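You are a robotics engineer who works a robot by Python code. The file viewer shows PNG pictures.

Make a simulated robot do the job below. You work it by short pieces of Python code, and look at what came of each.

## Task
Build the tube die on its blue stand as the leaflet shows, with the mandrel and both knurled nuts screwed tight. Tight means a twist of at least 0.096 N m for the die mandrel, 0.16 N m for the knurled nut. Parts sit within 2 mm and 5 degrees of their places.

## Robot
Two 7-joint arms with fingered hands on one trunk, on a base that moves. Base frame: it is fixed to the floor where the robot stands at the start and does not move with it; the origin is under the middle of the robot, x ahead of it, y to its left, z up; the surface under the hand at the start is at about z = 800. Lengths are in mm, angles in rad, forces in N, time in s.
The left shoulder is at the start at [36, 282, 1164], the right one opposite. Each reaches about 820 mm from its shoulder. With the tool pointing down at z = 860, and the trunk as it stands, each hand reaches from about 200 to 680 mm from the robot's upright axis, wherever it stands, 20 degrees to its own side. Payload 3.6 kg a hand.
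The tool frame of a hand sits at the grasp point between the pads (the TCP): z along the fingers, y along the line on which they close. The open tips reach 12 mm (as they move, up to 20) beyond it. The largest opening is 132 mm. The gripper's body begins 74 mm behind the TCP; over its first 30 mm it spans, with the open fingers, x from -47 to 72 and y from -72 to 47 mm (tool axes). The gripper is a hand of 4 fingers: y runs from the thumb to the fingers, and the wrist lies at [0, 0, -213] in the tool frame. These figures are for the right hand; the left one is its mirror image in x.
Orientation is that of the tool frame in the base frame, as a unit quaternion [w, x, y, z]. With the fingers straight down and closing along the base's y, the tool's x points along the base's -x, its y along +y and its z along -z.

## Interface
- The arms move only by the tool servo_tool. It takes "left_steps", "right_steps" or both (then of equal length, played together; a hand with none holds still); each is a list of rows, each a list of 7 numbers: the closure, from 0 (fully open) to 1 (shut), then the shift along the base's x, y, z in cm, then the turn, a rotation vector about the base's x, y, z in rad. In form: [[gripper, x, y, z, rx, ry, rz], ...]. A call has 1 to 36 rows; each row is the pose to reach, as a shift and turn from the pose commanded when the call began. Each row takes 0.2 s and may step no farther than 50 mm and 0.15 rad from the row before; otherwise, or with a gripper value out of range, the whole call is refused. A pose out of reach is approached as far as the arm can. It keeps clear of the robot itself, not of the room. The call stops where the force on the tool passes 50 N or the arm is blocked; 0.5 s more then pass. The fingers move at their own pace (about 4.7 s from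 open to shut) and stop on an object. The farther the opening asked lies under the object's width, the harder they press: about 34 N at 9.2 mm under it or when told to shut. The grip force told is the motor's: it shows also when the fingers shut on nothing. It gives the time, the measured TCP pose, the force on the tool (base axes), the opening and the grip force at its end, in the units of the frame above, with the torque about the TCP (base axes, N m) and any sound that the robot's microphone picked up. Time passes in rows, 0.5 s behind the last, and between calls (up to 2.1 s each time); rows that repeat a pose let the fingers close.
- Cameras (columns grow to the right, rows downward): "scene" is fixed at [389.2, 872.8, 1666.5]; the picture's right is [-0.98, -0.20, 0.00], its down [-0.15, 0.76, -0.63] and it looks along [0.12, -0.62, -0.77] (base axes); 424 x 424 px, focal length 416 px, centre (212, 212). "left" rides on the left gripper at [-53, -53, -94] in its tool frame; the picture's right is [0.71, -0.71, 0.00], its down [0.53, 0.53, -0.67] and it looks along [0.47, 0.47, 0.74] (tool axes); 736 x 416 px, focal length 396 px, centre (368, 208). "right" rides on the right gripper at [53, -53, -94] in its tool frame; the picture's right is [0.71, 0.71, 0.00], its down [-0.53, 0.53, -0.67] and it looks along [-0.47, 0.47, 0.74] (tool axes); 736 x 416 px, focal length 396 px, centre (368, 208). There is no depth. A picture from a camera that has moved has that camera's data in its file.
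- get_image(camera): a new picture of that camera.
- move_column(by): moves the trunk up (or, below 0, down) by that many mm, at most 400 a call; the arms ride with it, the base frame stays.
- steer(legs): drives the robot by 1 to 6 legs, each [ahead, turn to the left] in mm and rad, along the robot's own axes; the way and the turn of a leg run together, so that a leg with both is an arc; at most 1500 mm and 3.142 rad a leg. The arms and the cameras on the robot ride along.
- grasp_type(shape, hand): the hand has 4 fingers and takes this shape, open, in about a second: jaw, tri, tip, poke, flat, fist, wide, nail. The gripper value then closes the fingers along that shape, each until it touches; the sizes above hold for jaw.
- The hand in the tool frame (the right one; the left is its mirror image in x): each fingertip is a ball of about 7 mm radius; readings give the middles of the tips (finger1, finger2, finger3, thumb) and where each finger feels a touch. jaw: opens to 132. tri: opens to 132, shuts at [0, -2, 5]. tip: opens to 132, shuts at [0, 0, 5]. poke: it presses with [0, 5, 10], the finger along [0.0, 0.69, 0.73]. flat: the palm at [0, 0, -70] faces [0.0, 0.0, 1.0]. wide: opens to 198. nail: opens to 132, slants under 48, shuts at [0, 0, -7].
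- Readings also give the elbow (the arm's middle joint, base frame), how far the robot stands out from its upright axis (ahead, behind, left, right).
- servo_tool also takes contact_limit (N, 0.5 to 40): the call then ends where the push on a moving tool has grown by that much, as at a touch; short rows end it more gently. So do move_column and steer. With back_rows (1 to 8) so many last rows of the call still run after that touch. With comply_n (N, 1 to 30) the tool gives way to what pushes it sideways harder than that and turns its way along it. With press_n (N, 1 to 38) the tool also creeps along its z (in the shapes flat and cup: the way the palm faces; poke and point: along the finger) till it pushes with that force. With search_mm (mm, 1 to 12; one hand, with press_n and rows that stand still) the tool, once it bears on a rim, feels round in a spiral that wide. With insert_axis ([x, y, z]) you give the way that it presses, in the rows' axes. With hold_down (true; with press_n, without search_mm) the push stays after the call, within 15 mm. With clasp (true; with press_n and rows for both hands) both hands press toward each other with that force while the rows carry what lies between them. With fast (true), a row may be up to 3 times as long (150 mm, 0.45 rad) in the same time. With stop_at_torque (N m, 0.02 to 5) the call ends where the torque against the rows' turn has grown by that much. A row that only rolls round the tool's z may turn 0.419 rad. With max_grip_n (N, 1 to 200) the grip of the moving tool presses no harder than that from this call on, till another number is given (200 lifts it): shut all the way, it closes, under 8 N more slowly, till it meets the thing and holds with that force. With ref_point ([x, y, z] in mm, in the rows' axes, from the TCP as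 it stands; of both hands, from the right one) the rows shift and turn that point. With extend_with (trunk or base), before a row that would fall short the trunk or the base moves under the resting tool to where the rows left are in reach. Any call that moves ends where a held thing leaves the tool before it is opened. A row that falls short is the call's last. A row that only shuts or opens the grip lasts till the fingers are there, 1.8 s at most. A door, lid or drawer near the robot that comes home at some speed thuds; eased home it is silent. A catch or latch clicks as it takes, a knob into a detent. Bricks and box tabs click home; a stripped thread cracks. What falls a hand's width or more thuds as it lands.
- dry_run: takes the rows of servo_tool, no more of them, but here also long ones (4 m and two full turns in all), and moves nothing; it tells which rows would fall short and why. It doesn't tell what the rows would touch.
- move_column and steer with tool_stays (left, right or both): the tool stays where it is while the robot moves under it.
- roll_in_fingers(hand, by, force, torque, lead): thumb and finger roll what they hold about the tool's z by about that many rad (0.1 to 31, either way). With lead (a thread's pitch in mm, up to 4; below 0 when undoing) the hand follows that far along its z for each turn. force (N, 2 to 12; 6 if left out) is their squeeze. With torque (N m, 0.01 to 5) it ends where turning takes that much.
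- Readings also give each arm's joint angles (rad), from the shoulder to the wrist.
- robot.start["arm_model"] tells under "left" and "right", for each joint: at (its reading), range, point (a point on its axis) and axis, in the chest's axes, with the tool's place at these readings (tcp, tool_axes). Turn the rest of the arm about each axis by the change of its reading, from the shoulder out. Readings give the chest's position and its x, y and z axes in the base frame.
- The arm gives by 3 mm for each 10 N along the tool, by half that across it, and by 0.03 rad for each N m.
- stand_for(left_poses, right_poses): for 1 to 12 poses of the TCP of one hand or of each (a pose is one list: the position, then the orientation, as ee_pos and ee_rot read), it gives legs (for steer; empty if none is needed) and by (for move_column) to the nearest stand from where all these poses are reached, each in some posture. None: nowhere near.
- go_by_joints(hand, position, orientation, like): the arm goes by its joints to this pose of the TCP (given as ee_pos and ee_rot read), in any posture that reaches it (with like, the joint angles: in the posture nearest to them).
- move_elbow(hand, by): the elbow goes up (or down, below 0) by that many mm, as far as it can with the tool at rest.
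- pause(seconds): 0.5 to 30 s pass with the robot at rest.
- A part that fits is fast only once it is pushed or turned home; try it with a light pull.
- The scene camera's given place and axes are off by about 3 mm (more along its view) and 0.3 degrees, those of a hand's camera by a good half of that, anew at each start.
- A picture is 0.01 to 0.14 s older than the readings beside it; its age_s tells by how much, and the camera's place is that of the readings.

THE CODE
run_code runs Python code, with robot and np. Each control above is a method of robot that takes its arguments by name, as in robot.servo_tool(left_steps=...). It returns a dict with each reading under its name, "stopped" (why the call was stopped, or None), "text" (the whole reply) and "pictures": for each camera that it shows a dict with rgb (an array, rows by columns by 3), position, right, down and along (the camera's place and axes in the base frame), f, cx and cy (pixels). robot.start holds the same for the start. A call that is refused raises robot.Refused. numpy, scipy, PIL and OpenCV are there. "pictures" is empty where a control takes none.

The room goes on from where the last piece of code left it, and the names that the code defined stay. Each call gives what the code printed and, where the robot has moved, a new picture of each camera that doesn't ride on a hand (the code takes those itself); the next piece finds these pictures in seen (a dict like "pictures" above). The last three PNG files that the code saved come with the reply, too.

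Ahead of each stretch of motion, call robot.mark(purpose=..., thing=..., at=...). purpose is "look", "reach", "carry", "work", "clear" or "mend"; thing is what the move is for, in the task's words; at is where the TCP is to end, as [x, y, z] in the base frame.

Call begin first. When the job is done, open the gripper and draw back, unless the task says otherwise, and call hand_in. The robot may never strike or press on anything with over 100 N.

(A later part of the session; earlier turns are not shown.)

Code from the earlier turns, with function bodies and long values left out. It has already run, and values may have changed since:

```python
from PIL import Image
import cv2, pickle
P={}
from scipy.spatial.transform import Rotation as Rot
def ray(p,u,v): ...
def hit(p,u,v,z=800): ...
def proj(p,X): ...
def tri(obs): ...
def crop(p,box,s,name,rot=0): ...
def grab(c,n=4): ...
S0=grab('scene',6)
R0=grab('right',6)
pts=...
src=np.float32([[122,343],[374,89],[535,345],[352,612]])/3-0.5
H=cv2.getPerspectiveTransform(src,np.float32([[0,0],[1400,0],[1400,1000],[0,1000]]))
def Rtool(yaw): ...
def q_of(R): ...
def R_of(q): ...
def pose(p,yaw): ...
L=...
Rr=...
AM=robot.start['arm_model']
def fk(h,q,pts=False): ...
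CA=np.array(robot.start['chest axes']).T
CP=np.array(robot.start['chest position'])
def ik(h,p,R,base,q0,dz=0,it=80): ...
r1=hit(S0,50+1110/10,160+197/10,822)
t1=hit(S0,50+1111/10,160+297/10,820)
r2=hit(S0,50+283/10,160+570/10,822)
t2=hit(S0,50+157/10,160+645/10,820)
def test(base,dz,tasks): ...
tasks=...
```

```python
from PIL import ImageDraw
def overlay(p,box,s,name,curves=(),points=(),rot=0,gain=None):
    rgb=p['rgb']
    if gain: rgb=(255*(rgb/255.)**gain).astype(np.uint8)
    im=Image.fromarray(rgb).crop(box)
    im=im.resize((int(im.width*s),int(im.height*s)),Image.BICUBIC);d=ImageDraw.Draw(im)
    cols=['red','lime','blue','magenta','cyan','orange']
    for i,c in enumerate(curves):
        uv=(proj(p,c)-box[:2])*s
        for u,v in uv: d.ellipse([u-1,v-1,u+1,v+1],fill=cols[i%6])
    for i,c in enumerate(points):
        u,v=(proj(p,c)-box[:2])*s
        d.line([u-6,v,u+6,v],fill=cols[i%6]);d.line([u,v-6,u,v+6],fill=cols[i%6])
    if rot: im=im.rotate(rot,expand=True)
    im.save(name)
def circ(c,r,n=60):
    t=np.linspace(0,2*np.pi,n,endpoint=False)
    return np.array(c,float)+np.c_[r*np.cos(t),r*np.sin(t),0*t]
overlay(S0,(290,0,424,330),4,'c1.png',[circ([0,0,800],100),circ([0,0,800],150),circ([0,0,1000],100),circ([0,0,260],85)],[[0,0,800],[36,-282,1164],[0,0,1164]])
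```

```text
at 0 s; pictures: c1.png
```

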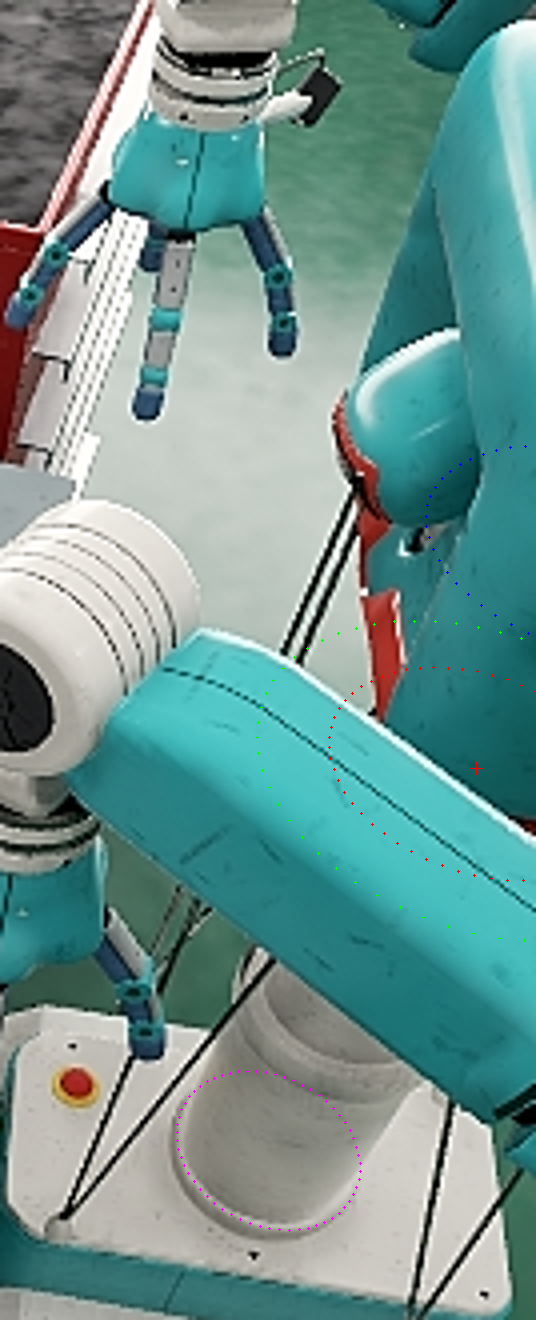

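```python
tasks={'right':[('ring1',[688,108,815],-119),('st',[582,283,825],-54),('stH',[582,283,1020],-54),('perf',[421,136,810],-54),('die',[420,65,820],-54),('black',[411,-110,835],-54),('red',[540,-258,808],-8),('redH',[582,283,990],-99),('nut',[502,-92,805],-54)],
'left':[('screen',[529,583,825],35),('st',[582,283,850],35),('stH',[582,283,1020],35),('plate',[772,519,820],74),('stH',[582,283,1000],80),('mand',[517,506,850],35),('ring2',[862,280,818],-84),('nut',[472,283,808],0)]}
for b in ([205,195,-0.25],[195,200,-0.3]):
    print(b);test(b,0,tasks)
```

```text
[205, 195, -0.25]
right ring1 -119 [ 1.44  0.1  -1.49  0.93  1.52 -1.3   1.37] 0.0 0.0 [ 486.  -84. 1107.]
right st -54 [ 1.57 -0.25 -1.54  0.94  1.54 -1.3   0.62] 0.0 0.0 [ 467.   29. 1117.]
right stH -54 [ 2.   -0.06 -1.41  1.09  1.92 -1.46  0.64] 0.0 0.0 [ 469.   17. 1256.]
right perf -54 [ 1.48  0.25 -1.73  2.06  1.23 -1.24  1.29] 0.0 0.0 [ 487. -127. 1125.]
right die -54 [ 1.41  0.5  -1.71  2.23  1.17 -1.29  1.2 ] 0.0 0.0 [ 465. -206. 1125.]
right black -54 [ 1.17  1.17 -1.58  2.43  1.14 -1.26  0.69] 0.0 0.0 [ 318. -365. 1148.]
right red -8 [ 1.1   1.21 -1.44  1.76  1.43 -1.15 -0.87] 0.0 0.0 [ 303. -372. 1143.]
right redH -99 [ 1.94 -0.08 -1.43  1.1   1.87 -1.42  1.44] 0.0 0.0 [ 473.   17. 1237.]
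right nut -54 [ 1.22  0.95 -1.57  2.07  1.24 -1.21  0.54] 0.0 0.0 [ 373. -327. 1128.]
left screen 35 [-0.2   1.85 -0.47  2.34 -1.88  0.88  0.07] 0.0 0.0 [ 393.  754. 1227.]
left st 35 [ 1.31  0.93 -1.53  2.16 -1.82  1.29  0.82] 0.0 0.0 [ 612.  558. 1149.]
left stH 35 [ 1.81  1.1  -1.54  2.23 -1.29  1.33  0.73] 0.0 0.0 [ 587.  566. 1293.]
left plate 74 [ 1.13  1.28 -1.48  1.49 -1.52  1.11  0.41] 0.0 0.0 [ 553.  660. 1160.]
left stH 80 [ 1.76  1.09 -1.54  2.24 -1.36  1.32  1.54] 0.0 0.0 [ 593.  565. 1279.]
left mand 35 [ 0.85  1.75 -1.42  2.49 -1.99  1.05  0.4 ] 21.5 0.053 [ 441.  740. 1217.]
left ring2 -84 [ 1.34  0.47 -1.44  0.62 -1.5   1.29 -2.4 ] 0.0 0.0 [ 622.  422. 1109.]
left nut 0 [ 1.25  0.76 -1.71  2.39 -2.11  1.32  0.64] 0.0 0.0 [ 617.  519. 1107.]
[195, 200, -0.3]
right ring1 -119 [ 1.46 -0.02 -1.47  0.72  1.53 -1.31  1.23] 0.0 0.0 [ 460.  -54. 1103.]
right st -54 [ 1.58 -0.33 -1.53  0.81  1.57 -1.3   0.51] 0.0 0.0 [ 439.   43. 1115.]
right stH -54 [ 2.01 -0.12 -1.4   0.97  1.93 -1.47  0.54] 0.0 0.0 [ 445.   28. 1251.]
right perf -54 [ 1.49  0.23 -1.71  2.    1.26 -1.23  1.2 ] 0.0 0.0 [ 461. -131. 1126.]
right die -54 [ 1.41  0.48 -1.69  2.17  1.21 -1.28  1.1 ] 0.0 0.0 [ 437. -208. 1126.]
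right black -54 [ 1.2   1.12 -1.57  2.35  1.19 -1.25  0.61] 0.0 0.0 [ 297. -357. 1148.]
right red -8 [ 1.14  1.11 -1.44  1.65  1.46 -1.17 -0.94] 0.0 0.0 [ 293. -357. 1135.]
right redH -99 [ 1.96 -0.14 -1.43  0.99  1.88 -1.44  1.34] 0.0 0.0 [ 449.   28. 1233.]
right nut -54 [ 1.25  0.89 -1.57  1.97  1.28 -1.21  0.46] 0.0 0.0 [ 355. -316. 1127.]
left screen 35 [-0.21  1.93 -0.54  2.35 -1.88  0.77  0.12] 0.0 0.0 [ 413.  742. 1250.]
left st 35 [ 1.28  0.98 -1.51  2.17 -1.83  1.3   0.83] 0.0 0.0 [ 614.  558. 1147.]
left stH 35 [ 1.8   1.15 -1.53  2.24 -1.3   1.34  0.74] 0.0 0.0 [ 590.  566. 1291.]
left plate 74 [ 1.1   1.33 -1.47  1.51 -1.51  1.1   0.41] 0.0 0.0 [ 556.  660. 1163.]
left stH 80 [ 1.74  1.14 -1.53  2.25 -1.36  1.33  1.55] 0.0 0.0 [ 596.  565. 1277.]
left mand 35 [ 0.81  1.8  -1.41  2.49 -1.99  1.02  0.42] 25.5 0.062 [ 446.  736. 1225.]
left ring2 -84 [ 1.32  0.54 -1.44  0.66 -1.5   1.29 -2.37] 0.0 0.0 [ 626.  428. 1110.]
left nut 0 [ 1.23  0.8  -1.7   2.39 -2.11  1.32  0.65] 0.0 0.0 [ 620.  517. 1106.]
at 0 s; pictures: none, as the robot has not moved
```

```python
print(hit(P['left'],645/2,590/2,0))
def show(r,h=None):
    ks=['clock','stopped']+[a+'_'+k for a in ([h] if h else ['left','right']) for k in ['ee_pos','ee_rot','ft_force','wrist_torque','opening','grasp_force','fingertips','joint angles']]+['robot x, y, heading','chest position']
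    print('; '.join(f'{k}: {r.get(k)}' for k in ks))
    known=set(robot.start.keys())
    ex={k:v for k,v in r.items() if k not in known}
    if ex: print('EXTRA',ex)
robot.mark(purpose='reach',thing='first heater band of the tube die',at=[450,197,1130])
r=robot.steer(legs=[[0,0.91],[263,0],[0,-1.01]]);last=r
print(r['text'])
R1=grab('right');L1=grab('left')
crop(R1,(0,0,736,416),2,'c1.png',180);crop(L1,(0,0,736,416),2,'c2.png',180)
```

```text
[-601.79  1731.561    0.   ]
clock: 7.1
left_ee_pos: [550.7, 658.6, 1081.1]
left_ee_rot: [-0.001, 0.044, 0.999, 0.0]
left_ft_force: [-0.3, 0.7, -0.1]
left_wrist_torque: [-0.01, 0.04, 0.0]
left_opening: 131.8
left_grasp_force: 0.1
left_shape: jaw
left_fingertips: [[-73.3, 0.4, 4.6], [-0.1, 73.1, 4.9], [72.7, 0.2, 5.0], [0.1, -72.8, 4.3]]
left_joint angles: [0.586, 1.728, -0.232, 1.96, -1.281, 1.784, -1.038]
left_elbow: [307.4, 798.8, 1228.0]
right_ee_pos: [454.9, 216.0, 1131.0]
right_ee_rot: [0.0, 0.044, 0.999, 0.0]
right_ft_force: [0.0, 0.3, -0.1]
right_wrist_torque: [-0.04, 0.0, 0.03]
right_opening: 131.9
right_grasp_force: 0.1
right_shape: jaw
right_fingertips: [[71.9, 0.4, 5.6], [-0.5, 71.2, 4.6], [-72.1, 0.4, 5.5], [0.4, -73.5, 4.7]]
right_joint angles: [1.923, 0.476, -1.091, 1.838, 1.981, -1.677, 0.257]
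right_elbow: [477.5, -70.6, 1303.6]
trunk travel left (down, up): [-437.0, 239.0]
robot x, y, heading: [167.1, 225.8, -0.091]
stands out: [427.0, 260.0, 653.0, 349.0]
chest position: [170.6, 225.6, 1160.2]
chest axes: [[0.9958, -0.0873, -0.026], [0.0874, 0.9962, 0.0], [0.0259, -0.0023, 0.9997]]
at 7 s; pictures: scene, c1.png, c2.png
```

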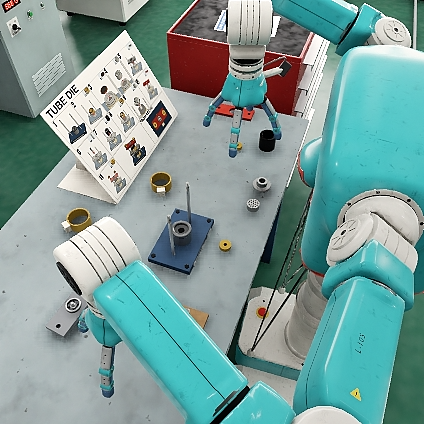

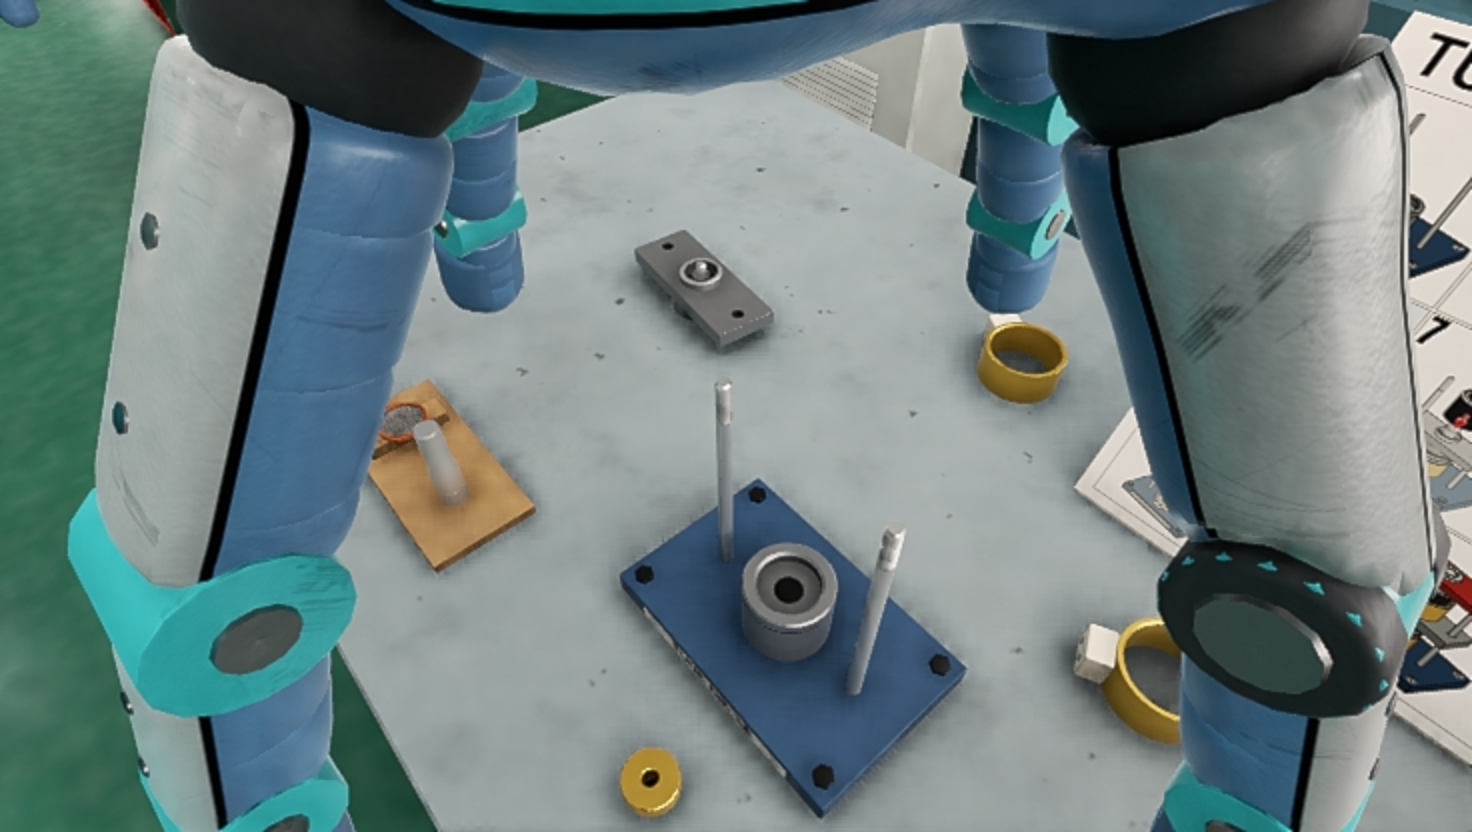

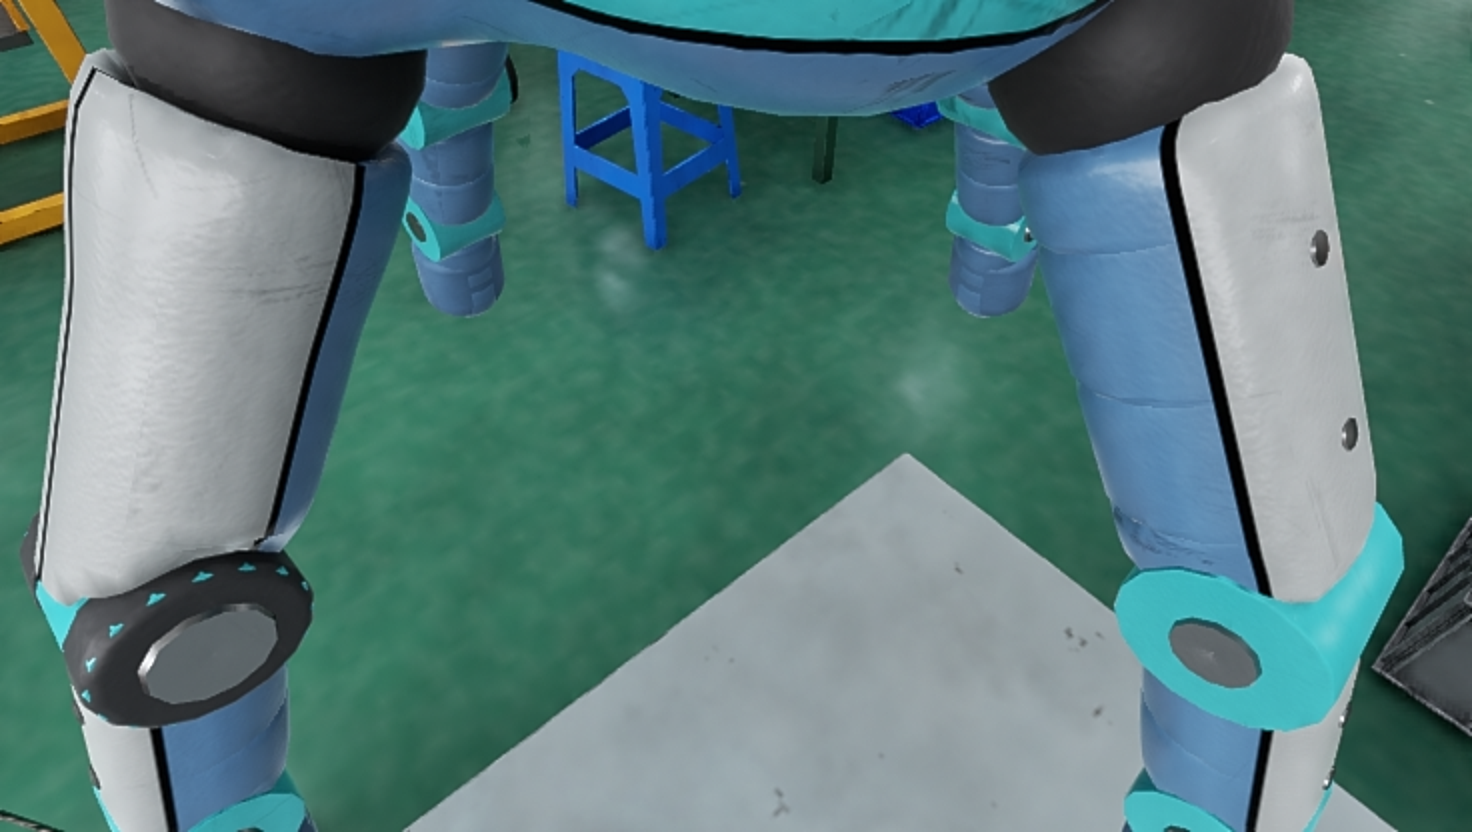

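```python
from scipy.ndimage import gaussian_filter1d
def cur(h): return np.array(last[h+'_ee_pos'],float),R_of(last[h+'_ee_rot'])
def yaw_of(R):
    M=(R*Rot.from_quat([0,1,0,0]).inv()).as_matrix(); return np.degrees(np.arctan2(M[1,0],M[0,0]))
GR={'left':0.0,'right':0.0}
def g_of(op): return float(np.clip(1-op/132.,0,1))
def plan(h,wps,v=40,w=0.135,n=None,smooth=12,hold=0):
    """wps: (pos, yaw or Rot or None, opening or None); rounded corners, eased ends"""
    p0,R0_=cur(h);K=[np.r_[GR[h],0,0,0,0,0,0]]
    for p,y,op in wps:
        rv=K[-1][4:] if y is None else ((y if isinstance(y,Rot) else Rtool(y))*R0_.inv()).as_rotvec()
        K.append(np.r_[K[-1][0] if op is None else g_of(op),np.array(p,float)-p0,rv])
    K=np.array(K);d=np.diff(K,axis=0)
    vs=np.broadcast_to(v,len(d))
    T=np.maximum(np.maximum(np.linalg.norm(d[:,1:4],axis=1)/vs,np.linalg.norm(d[:,4:],axis=1)/w),1e-3)
    t=np.r_[0,np.cumsum(T)];N=600;tt=np.linspace(0,t[-1],N)
    X=np.stack([np.interp(tt,t,K[:,i]) for i in range(7)],1)
    if len(d)>1 and smooth:
        sg=min(0.5,t[-1]/10)/t[-1]*N;pad=int(4*sg)+1
        Xe=np.vstack([2*X[0]-X[pad:0:-1],X,2*X[-1]-X[-2:-pad-2:-1]])
        X=gaussian_filter1d(Xe,sg,axis=0)[pad:-pad]
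    m=int(np.ceil(t[-1]+1.2)) if t[-1]>0.6 else 1
    if n: m=max(n,m)
    wts=np.ones(m)
    if m>=3: wts[0]=0.5;wts[-1]=0.4
    if m>=6: wts[-2]=0.9
    s=np.cumsum(wts)/wts.sum()*t[-1]
    Y=np.stack([np.interp(s,tt,X[:,i]) for i in range(7)],1);Y[-1]=K[-1]
    Y[:,0]=np.clip(Y[:,0],0,1);Y[:,1:4]/=10
    rows=Y.tolist();rows+= [rows[-1]]*hold
    return rows
def run(rows,quiet=False,**kw):
    global last
    r=robot.servo_tool(**{h+'_steps':x for h,x in rows.items()},**kw);last=r
    for h,x in rows.items(): GR[h]=x[-1][0]
    if not quiet:
        for h in rows:
            R=R_of(r[h+'_ee_rot'])
            print(h,'t',r['clock'],'stop',r['stopped'],'pos',r[h+'_ee_pos'],'yaw %.1f'%yaw_of(R),'z',R.as_matrix()[:2,2].round(3),'F',r[h+'_ft_force'],'T',r[h+'_wrist_torque'],'op',r[h+'_opening'],'gf',r[h+'_grasp_force'],'q',r[h+'_joint angles'])
        ex={k:v for k,v in r.items() if k not in robot.start}
        if ex: print('EXTRA',ex)
    return r
def go(h,wps,v=40,w=0.135,n=None,hold=0,**kw):
    return run({h:plan(h,wps,v,w,n,hold=hold)},**kw)
def view(h,name='c1.png',n=4):
    p=grab(h,n);p['ee']=cur(h);p['h']=h;p['tips']=last[h+'_fingertips'];crop(p,(0,0,736,416),2,name,180);return p
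R1['ee']=cur('right');R1['h']='right';R0['ee']=(np.array(robot.start['right_ee_pos']),R_of(robot.start['right_ee_rot']));R0['h']='right'
rows=plan('right',[([615,125,1115],-77,None)])
print(len(rows),robot.dry_run(right_steps=rows)['text'])
robot.mark(purpose='reach',thing='first heater band of the tube die (reading the leaflet on the way)',at=[615,125,1115])
run({'right':rows});R2=view('right')
crop(R2,(150,30,600,400),3.4,'c2.png',180)
```

```text
11 every row is in reach
right fingertips at the last pose, as now bent (base frame): [[598.0, 195.0, 1111.0], [684.0, 141.0, 1111.0], [630.0, 55.0, 1110.0], [543.0, 108.0, 1111.0]]
right t 10.5 stop None pos [615.1, 124.4, 1116.6] yaw -76.8 z [0.002 0.003] F [0.5, 0.1, 0.1] T [0.04, 0.02, 0.04] op 131.9 gf 0.1 q [1.868, 0.648, -1.302, 1.473, 1.911, -1.66, 0.92]
EXTRA {"right joints allow a turn about the tool's z of": [2.618, -3.84]}
at 11 s; pictures: scene, c1.png, c2.png
```

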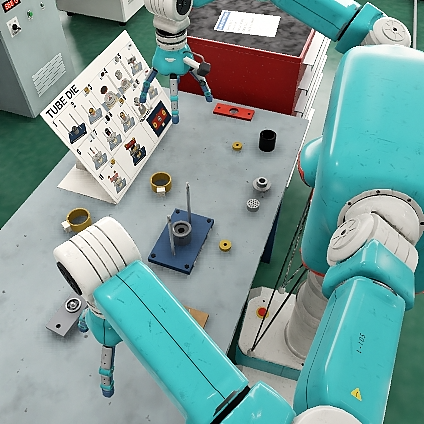

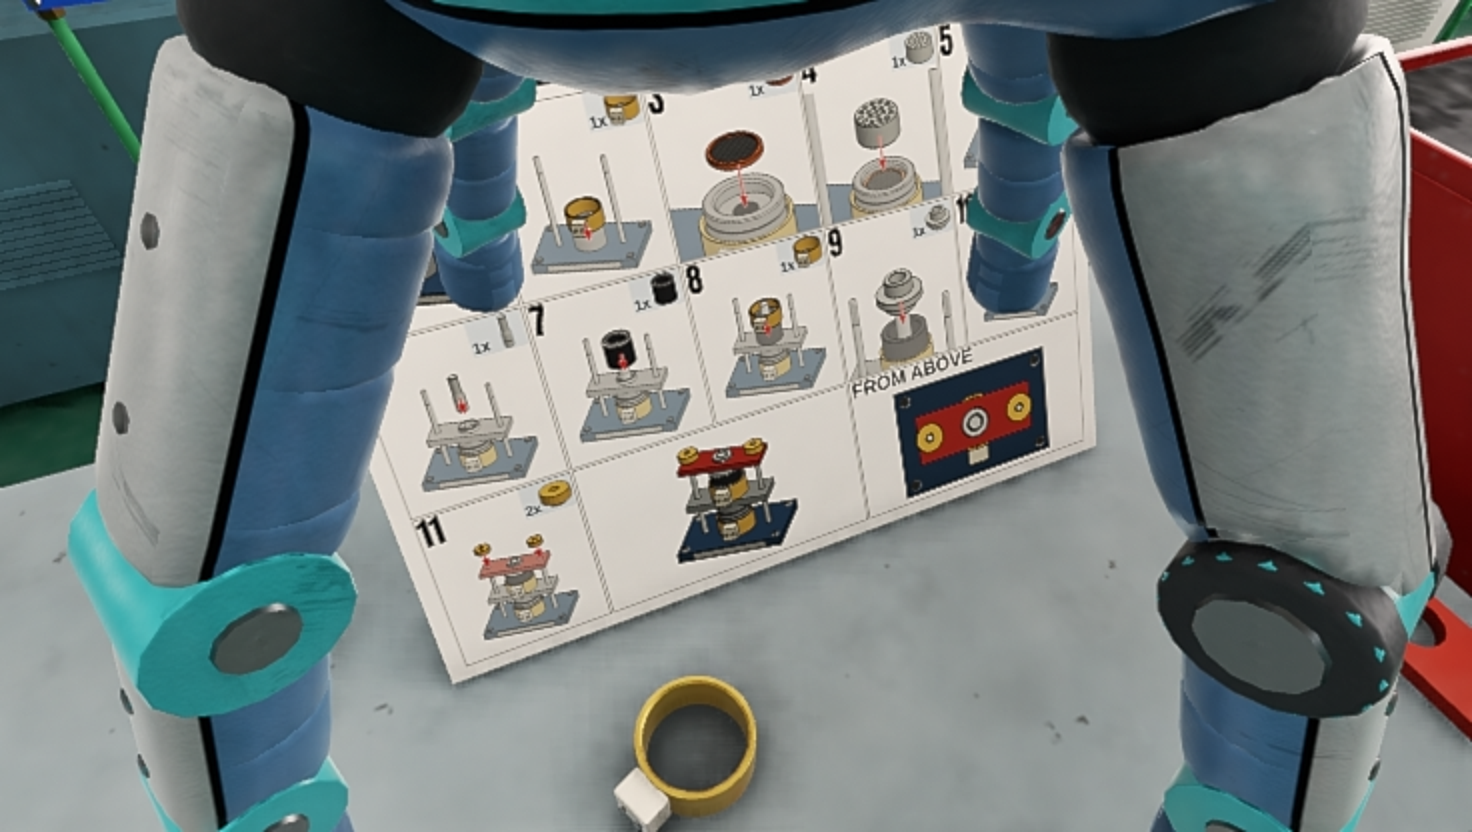

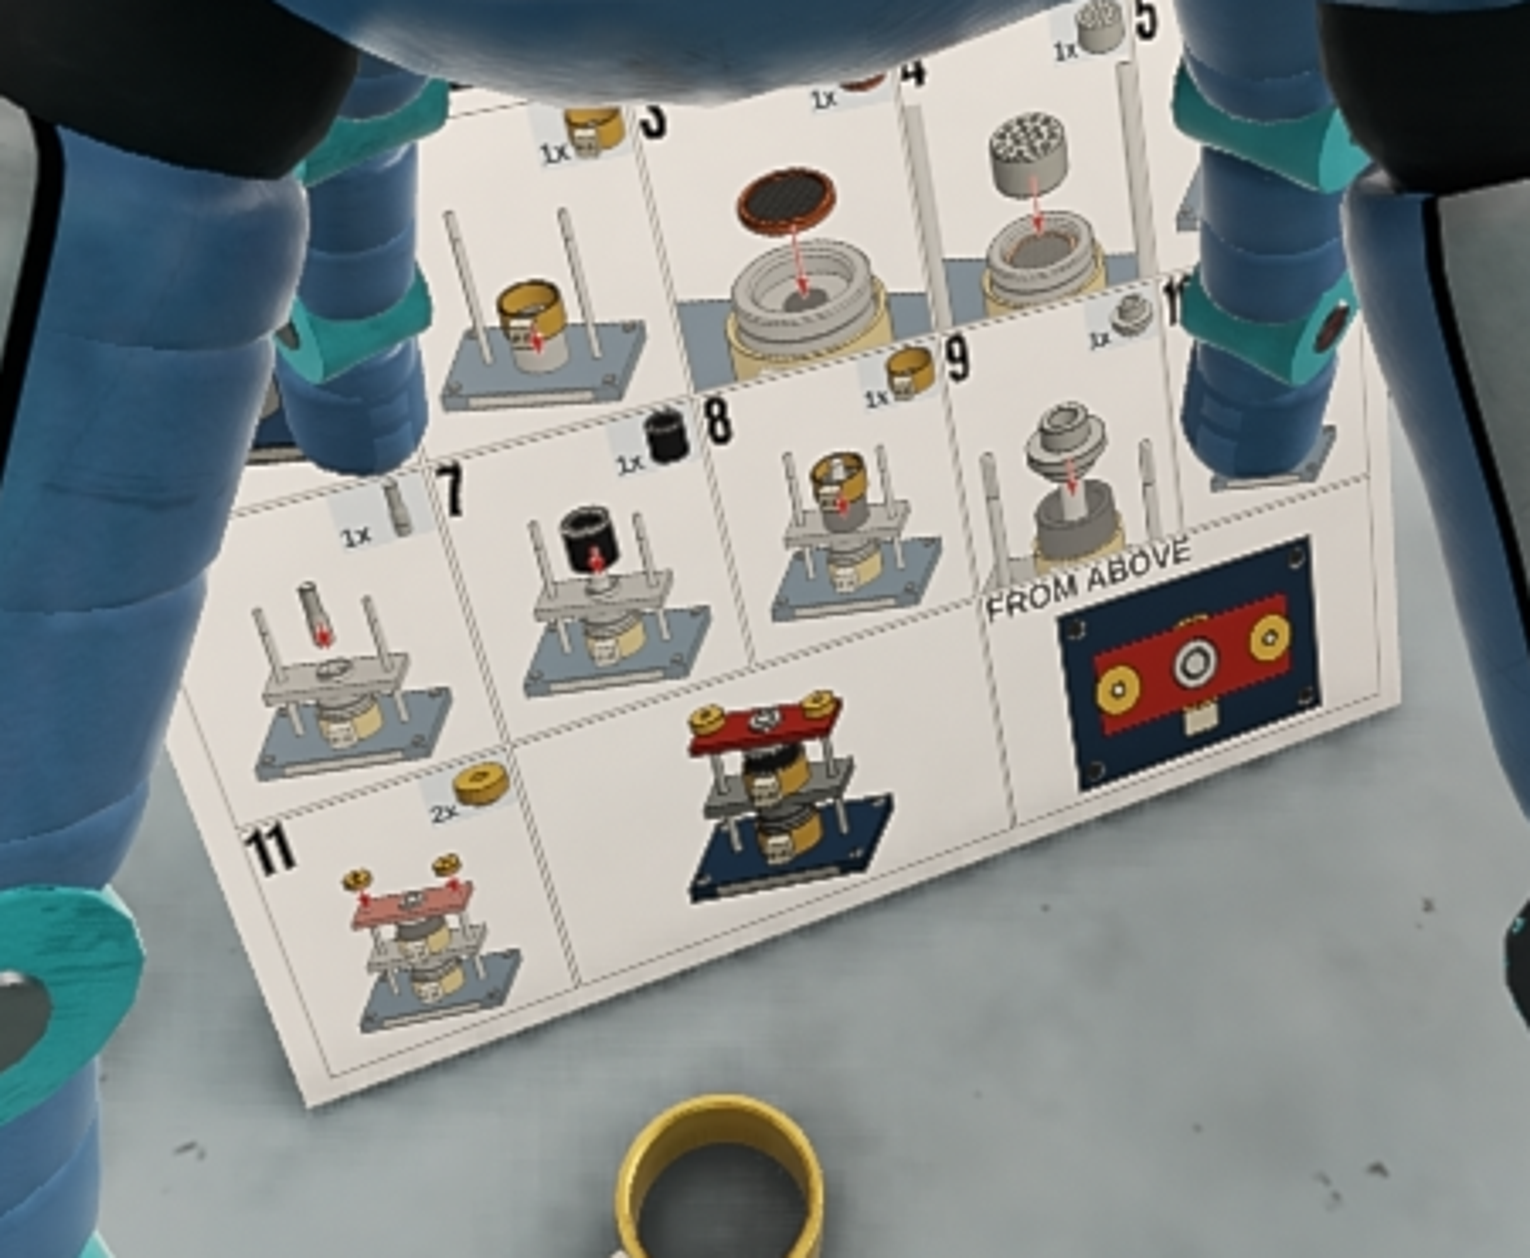

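```python
def un(u,v): return (736-u/2,416-v/2)
crop(R2,(330,120,540,290),7,'c1.png',180)
crop(R2,(190,160,410,400),6,'c2.png',180)
crop(R1,(245,0,435,235),6,'c3.png',180)
```

```text
at 11 s; pictures: c1.png, c2.png, c3.png
```

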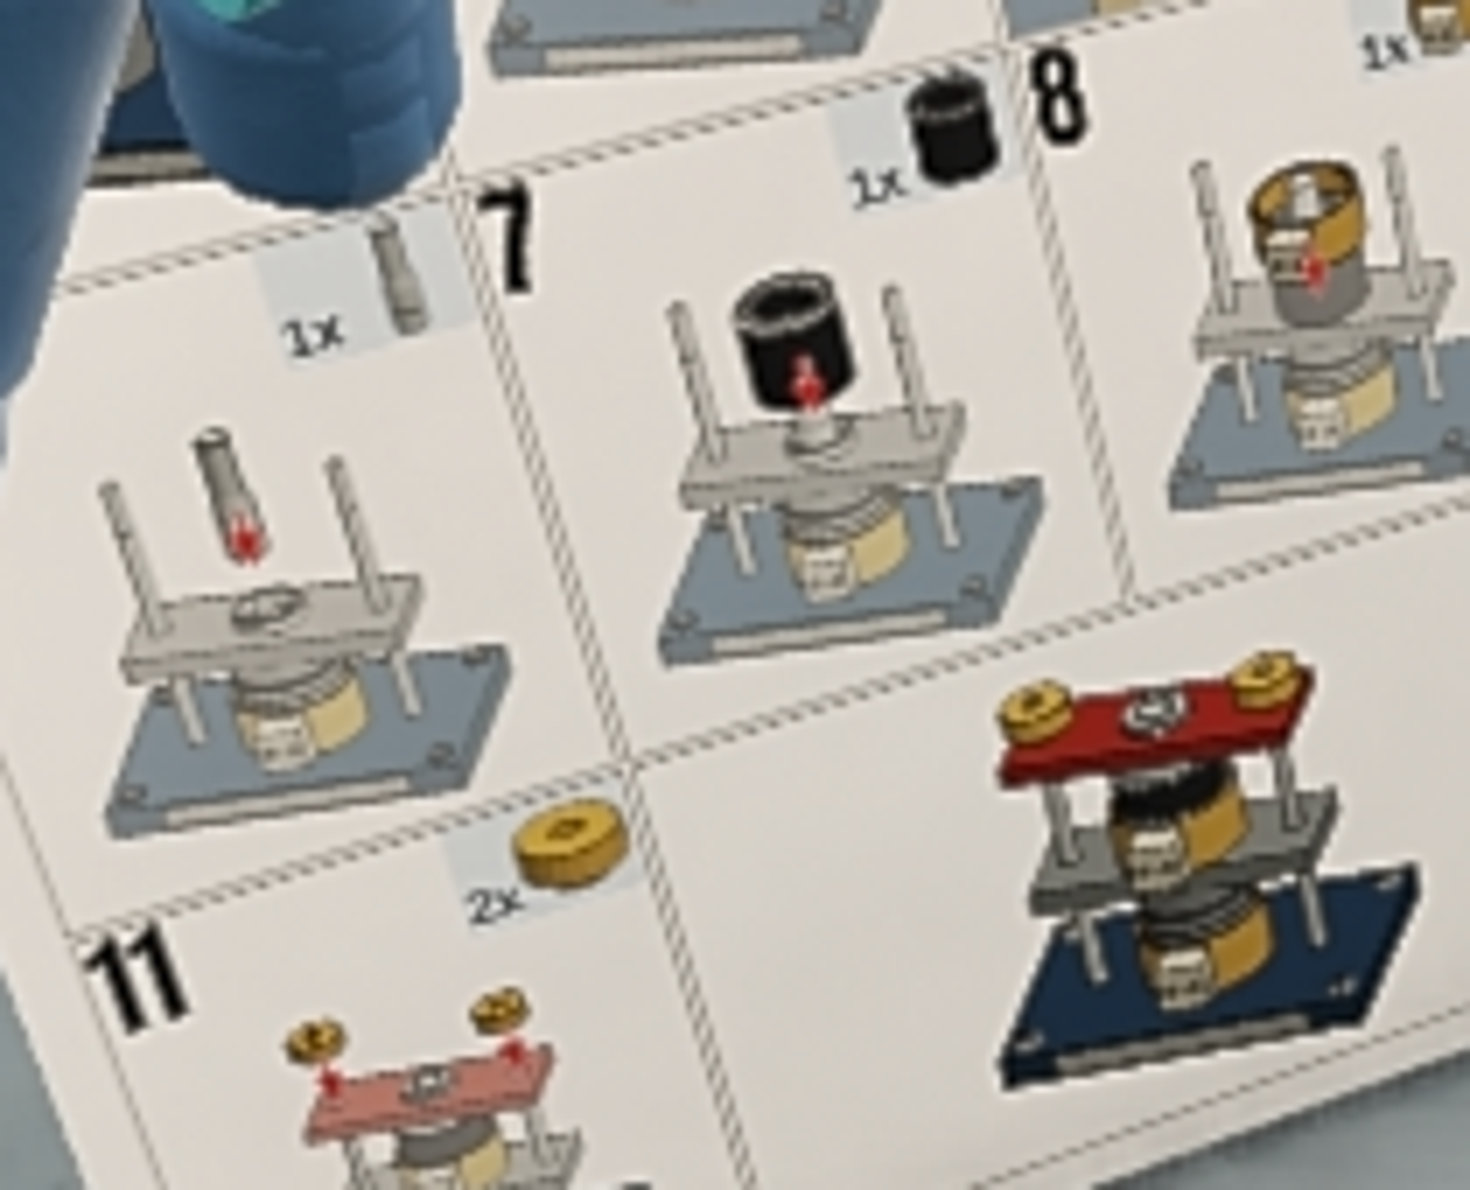

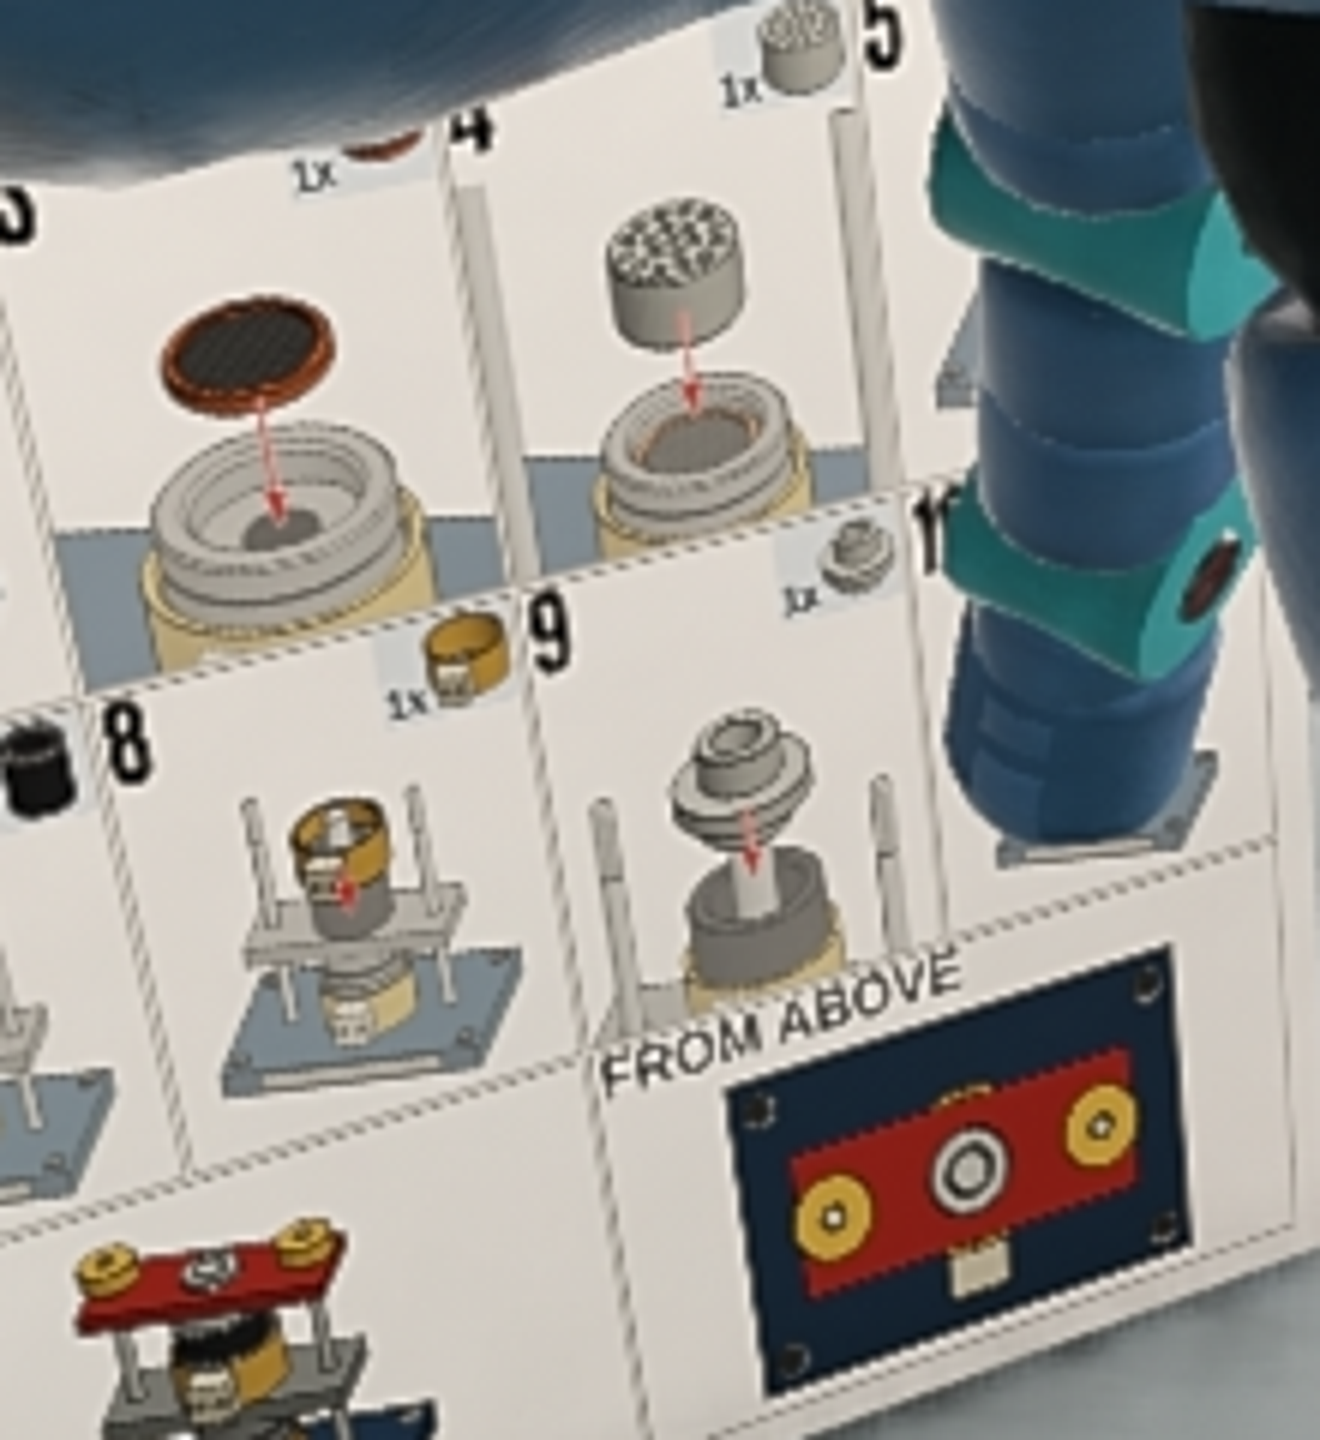

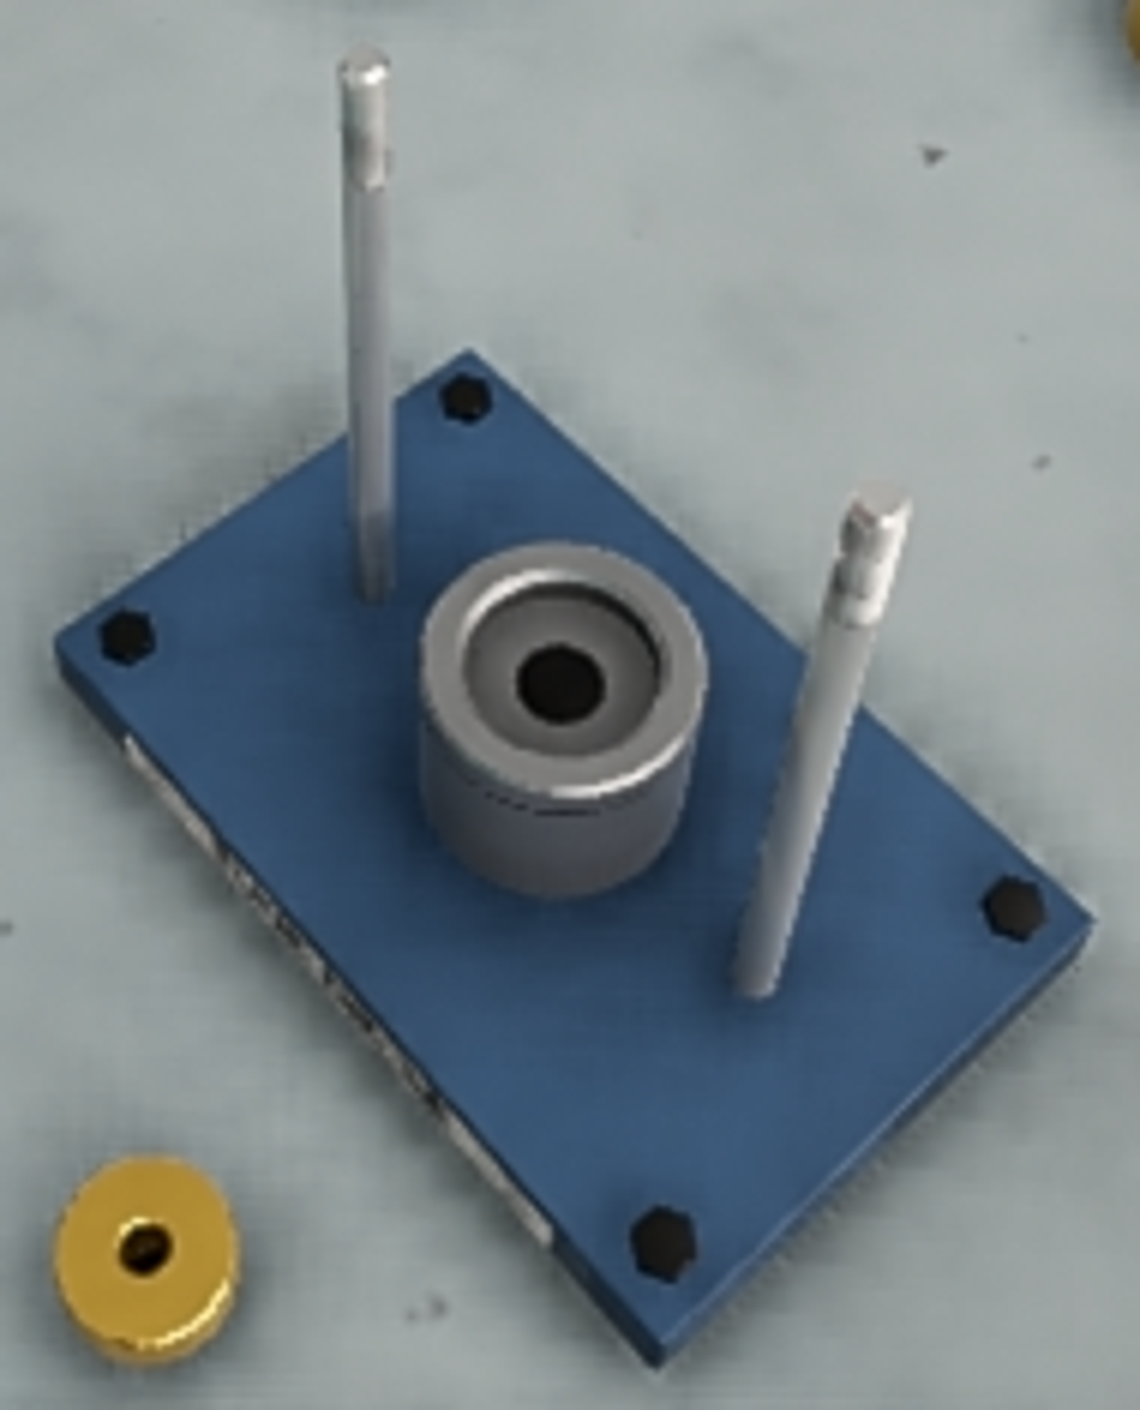

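```python
def gray(p): return p['rgb'].astype(float).mean(2)
def blob(p,u,v,r=5,ch=None):
    g=gray(p) if ch is None else p['rgb'][...,ch].astype(float)
    for k in range(3):
        x0,y0=int(u)-r-1,int(v)-r-1
        yy,xx=np.mgrid[max(y0,0):min(y0+2*r+3,g.shape[0]),max(x0,0):min(x0+2*r+3,g.shape[1])]
        a=g[yy,xx];d=np.hypot(xx+.5-u,yy+.5-v);m=d<=r
        bg=np.percentile(a[(d>r-1.2)&(d<=r+.5)],35);lo=np.percentile(a[m],4)
        w=np.clip(((bg-a)/(bg-lo+1e-6)-.25)/.5,0,1)*m
        u=((xx+.5)*w).sum()/w.sum();v=((yy+.5)*w).sum()/w.sum()
    return u,v
def c3(u,v): return (435-u/6,235-v/6)
def c0(u,v): return (500-u/4,380-v/4)
def cs(u,v): return (130+u/8,160+v/8)
F={}
for k,a,b,c in [('b1',(664,1243),(594,649),(630,486)),('b2',(1014,908),(782,549),(381,411)),('b3',(128,637),(372,430),(455,851)),('b4',(465,398),(549,353),(186,766))]:
    F[k]=[(R1,*blob(R1,*c3(*a),8,2)),(R0,*blob(R0,*c0(*b),5,2)),(S0,*blob(S0,*cs(*c),3,2))]
F['hole']=[(R1,*blob(R1,*c3(561,683),11)),(R0,*blob(R0,*c0(572,425),7)),(S0,*blob(S0,*cs(408,563),5))]
F['nutA']=[(R1,*blob(R1,*c3(146,1250),8,0)),(R0,*blob(R0,*c0(357,636),5,0)),(S0,*blob(S0,*cs(763,676),3,0))]
F['rod1']=[(R1,*c3(878,500)),(R0,*c0(682,208)),(S0,*cs(459,186))]
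F['rod2']=[(R1,*c3(365,60)),(R0,*c0(488,70)),(S0,*cs(310,449))]
F['c1']=[(R1,*c3(660,1349)),(R0,*c0(589,686))]
F['c2']=[(R1,*c3(1099,917)),(R0,*c0(821,559))]
F['c3']=[(R1,*c3(53,640)),(R0,*c0(338,430))]
F['c4']=[(R1,*c3(470,347)),(R0,*c0(553,338))]
F['gh1']=[(R1,*blob(R1,*un(737,314),5)),(R0,*blob(R0,*c0(552,139),4)),(S0,*blob(S0,30+408/7,260+191/7,4))]
F['gh2']=[(R1,*blob(R1,*un(668,246),5)),(R0,*blob(R0,*c0(454,50),3)),(S0,*blob(S0,30+198/7,260+461/7,4))]
F['s1']=[(R1,*blob(R1,*c3(932,154),4)),(R0,*blob(R0,*c0(808,288),3)),(S0,*blob(S0,50+745/10,160+685/10,2))][:2]
F['s2']=[(R1,*blob(R1,*un(620,301),4)),(R0,*blob(R0,*c0(373,130),3)),(S0,*blob(S0,30+391/7,260+535/7,3))]
F['s3']=[(R1,*blob(R1,*un(1018,650),4)),(R0,*blob(R0,*c0(906,560),3)),(S0,*blob(S0,*cs(276,363),2))]
for k,o in F.items():
    X,e=tri(o[:2]);print(k,X.round(1),e, tri(o)[0].round(1))
```

```text
b1 [522.1 217.3 815.8] [array([-1.1,  0.3]), array([ 0.7, -0.2])] [525.4 218.9 811.4]
b2 [609.6 202.9 815.3] [array([-0.9,  0.3]), array([ 0.7, -0.3])] [613.9 204.4 810.6]
b3 [546.2 363.5 817.1] [array([-0.9,  0.1]), array([ 0.6, -0.1])] [549.5 366.7 812.7]
b4 [633.9 349.5 816. ] [array([-0.8,  0.2]), array([ 0.6, -0.2])] [638.  352.5 811.7]
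hole [578.  283.1 847. ] [array([-1. ,  0.3]), array([ 0.7, -0.2])] [582.  285.6 842.6]
nutA [467.  281.6 815.6] [array([-1.1,  0.2]), array([ 0.8, -0.1])] [470. 284. 811.]
rod1 [570.7 232.3 963. ] [array([-1. ,  0.3]), array([ 0.6, -0.3])] [573.9 233.9 960.3]
rod2 [588.4 335.7 963.6] [array([-1.1,  0.3]), array([ 0.7, -0.2])] [591.  337.9 961.3]
c1 [509.7 208.4 813.1] [array([-1.3,  0.3]), array([ 0.9, -0.2])] [509.7 208.4 813.1]
c2 [619.1 190.9 812.4] [array([-0.3,  0.1]), array([ 0.2, -0.1])] [619.1 190.9 812.4]
c3 [536.9 374.3 816.6] [array([-1.1,  0.1]), array([ 0.7, -0.1])] [536.9 374.3 816.6]
c4 [646.5 359.1 813.1] [array([-0.4,  0.1]), array([ 0.3, -0.1])] [646.5 359.1 813.1]
gh1 [755.6 467.3 820.6] [array([-0.6,  0.2]), array([ 0.5, -0.2])] [758.  469.  818.9]
gh2 [783.8 568.  821. ] [array([-0.7,  0.1]), array([ 0.5, -0.1])] [785.8 569.8 819.7]
s1 [772.8 316.8 797.8] [array([-0.6,  0.3]), array([ 0.4, -0.2])] [772.8 316.8 797.8]
s2 [725.5 570.1 797.4] [array([-0.6,  0.1]), array([ 0.4, -0.1])] [727.5 572.  795.9]
s3 [654.8 174.6 797.7] [array([-0.6,  0.2]), array([ 0.5, -0.2])] [659.8 175.9 792.5]
at 11 s; pictures: none, as the robot has not moved
```

```python
def camtool(p):
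    e,R=p['ee'];Ri=R.inv()
    return Ri.apply(p['position']-e).round(2),Ri.apply(p['right']).round(4),Ri.apply(p['along']).round(4)
np.set_printoptions(precision=4)
L0=P['left'];L0['ee']=(np.array(robot.start['left_ee_pos']),R_of(robot.start['left_ee_rot']))
L1['ee']=(np.array([550.7, 658.6, 1081.1]),R_of([-0.001, 0.044, 0.999, 0.0]))
for p in [R0,R1,R2,L0,L1]: print(*camtool(p))
r=robot.get_image(camera='right');print(r['text']);print(r.keys())
print(last['text'])
def fkw(r,h):
    p,R=fk(h,r[h+'_joint angles']);A=np.array(r['chest axes']).T
    return A@p+r['chest position']
for h in ['left','right']: print(fkw(last,h)-last[h+'_ee_pos'],fkw(robot.start,h)-robot.start[h+'_ee_pos'])
```

```text
[ 54.6  -55.51 -94.01] [ 0.7076  0.7066 -0.0009] [-0.4707  0.4722  0.7452]
[ 53.7  -53.53 -93.6 ] [ 0.7079  0.7062 -0.0034] [-0.4692  0.474   0.7451]
[ 54.81 -55.29 -94.04] [ 0.7078  0.7063 -0.001 ] [-0.4712  0.4733  0.7442]
[-52.7  -52.31 -95.4 ] [ 0.7073 -0.7069 -0.0024] [0.4733 0.471  0.7444]
[-53.55 -52.69 -94.3 ] [ 0.707  -0.7072  0.0012] [0.4717 0.4729 0.7442]
taken
dict_keys(['stopped', 'text', 'taken', 'pictures'])
clock: 10.5
left_ee_pos: [550.2, 658.6, 1081.3]
left_ee_rot: [-0.001, 0.044, 0.999, 0.0]
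left_ft_force: [0.1, 0.0, 0.0]
left_wrist_torque: [0.03, -0.01, 0.02]
left_opening: 131.8
left_grasp_force: 0.0
left_shape: jaw
left_fingertips: [[-73.3, 0.4, 4.6], [-0.1, 73.1, 4.9], [72.7, 0.2, 5.0], [0.1, -72.8, 4.3]]
left_joint angles: [0.585, 1.728, -0.234, 1.962, -1.283, 1.78, -1.038]
left_elbow: [305.6, 800.1, 1229.3]
right_ee_pos: [615.1, 124.4, 1116.6]
right_ee_rot: [0.0, 0.621, 0.784, 0.002]
right_ft_force: [0.5, 0.1, 0.1]
right_wrist_torque: [0.04, 0.02, 0.04]
right_opening: 131.9
right_grasp_force: 0.1
right_shape: jaw
right_fingertips: [[71.9, 0.4, 5.6], [-0.5, 71.2, 4.6], [-72.1, 0.4, 5.5], [0.4, -73.5, 4.7]]
right_joint angles: [1.868, 0.648, -1.302, 1.473, 1.911, -1.66, 0.92]
right_elbow: [471.7, -126.3, 1292.0]
right joints allow a turn about the tool's z of: [2.618, -3.84]
trunk travel left (down, up): [-437.0, 239.0]
robot x, y, heading: [167.0, 225.8, -0.091]
stands out: [534.0, 260.0, 653.0, 384.0]
chest position: [170.6, 224.3, 1161.1]
chest axes: [[0.9959, -0.0873, -0.0252], [0.0874, 0.9962, -0.0001], [0.0251, -0.0021, 0.9997]]
[-1.2214 -0.4232  2.638 ] [-1.0903  0.8888  1.282 ]
[-2.1866 -0.1666  2.191 ] [-1.7929 -0.0694  0.2487]
at 11 s; pictures: none, as the robot has not moved
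```

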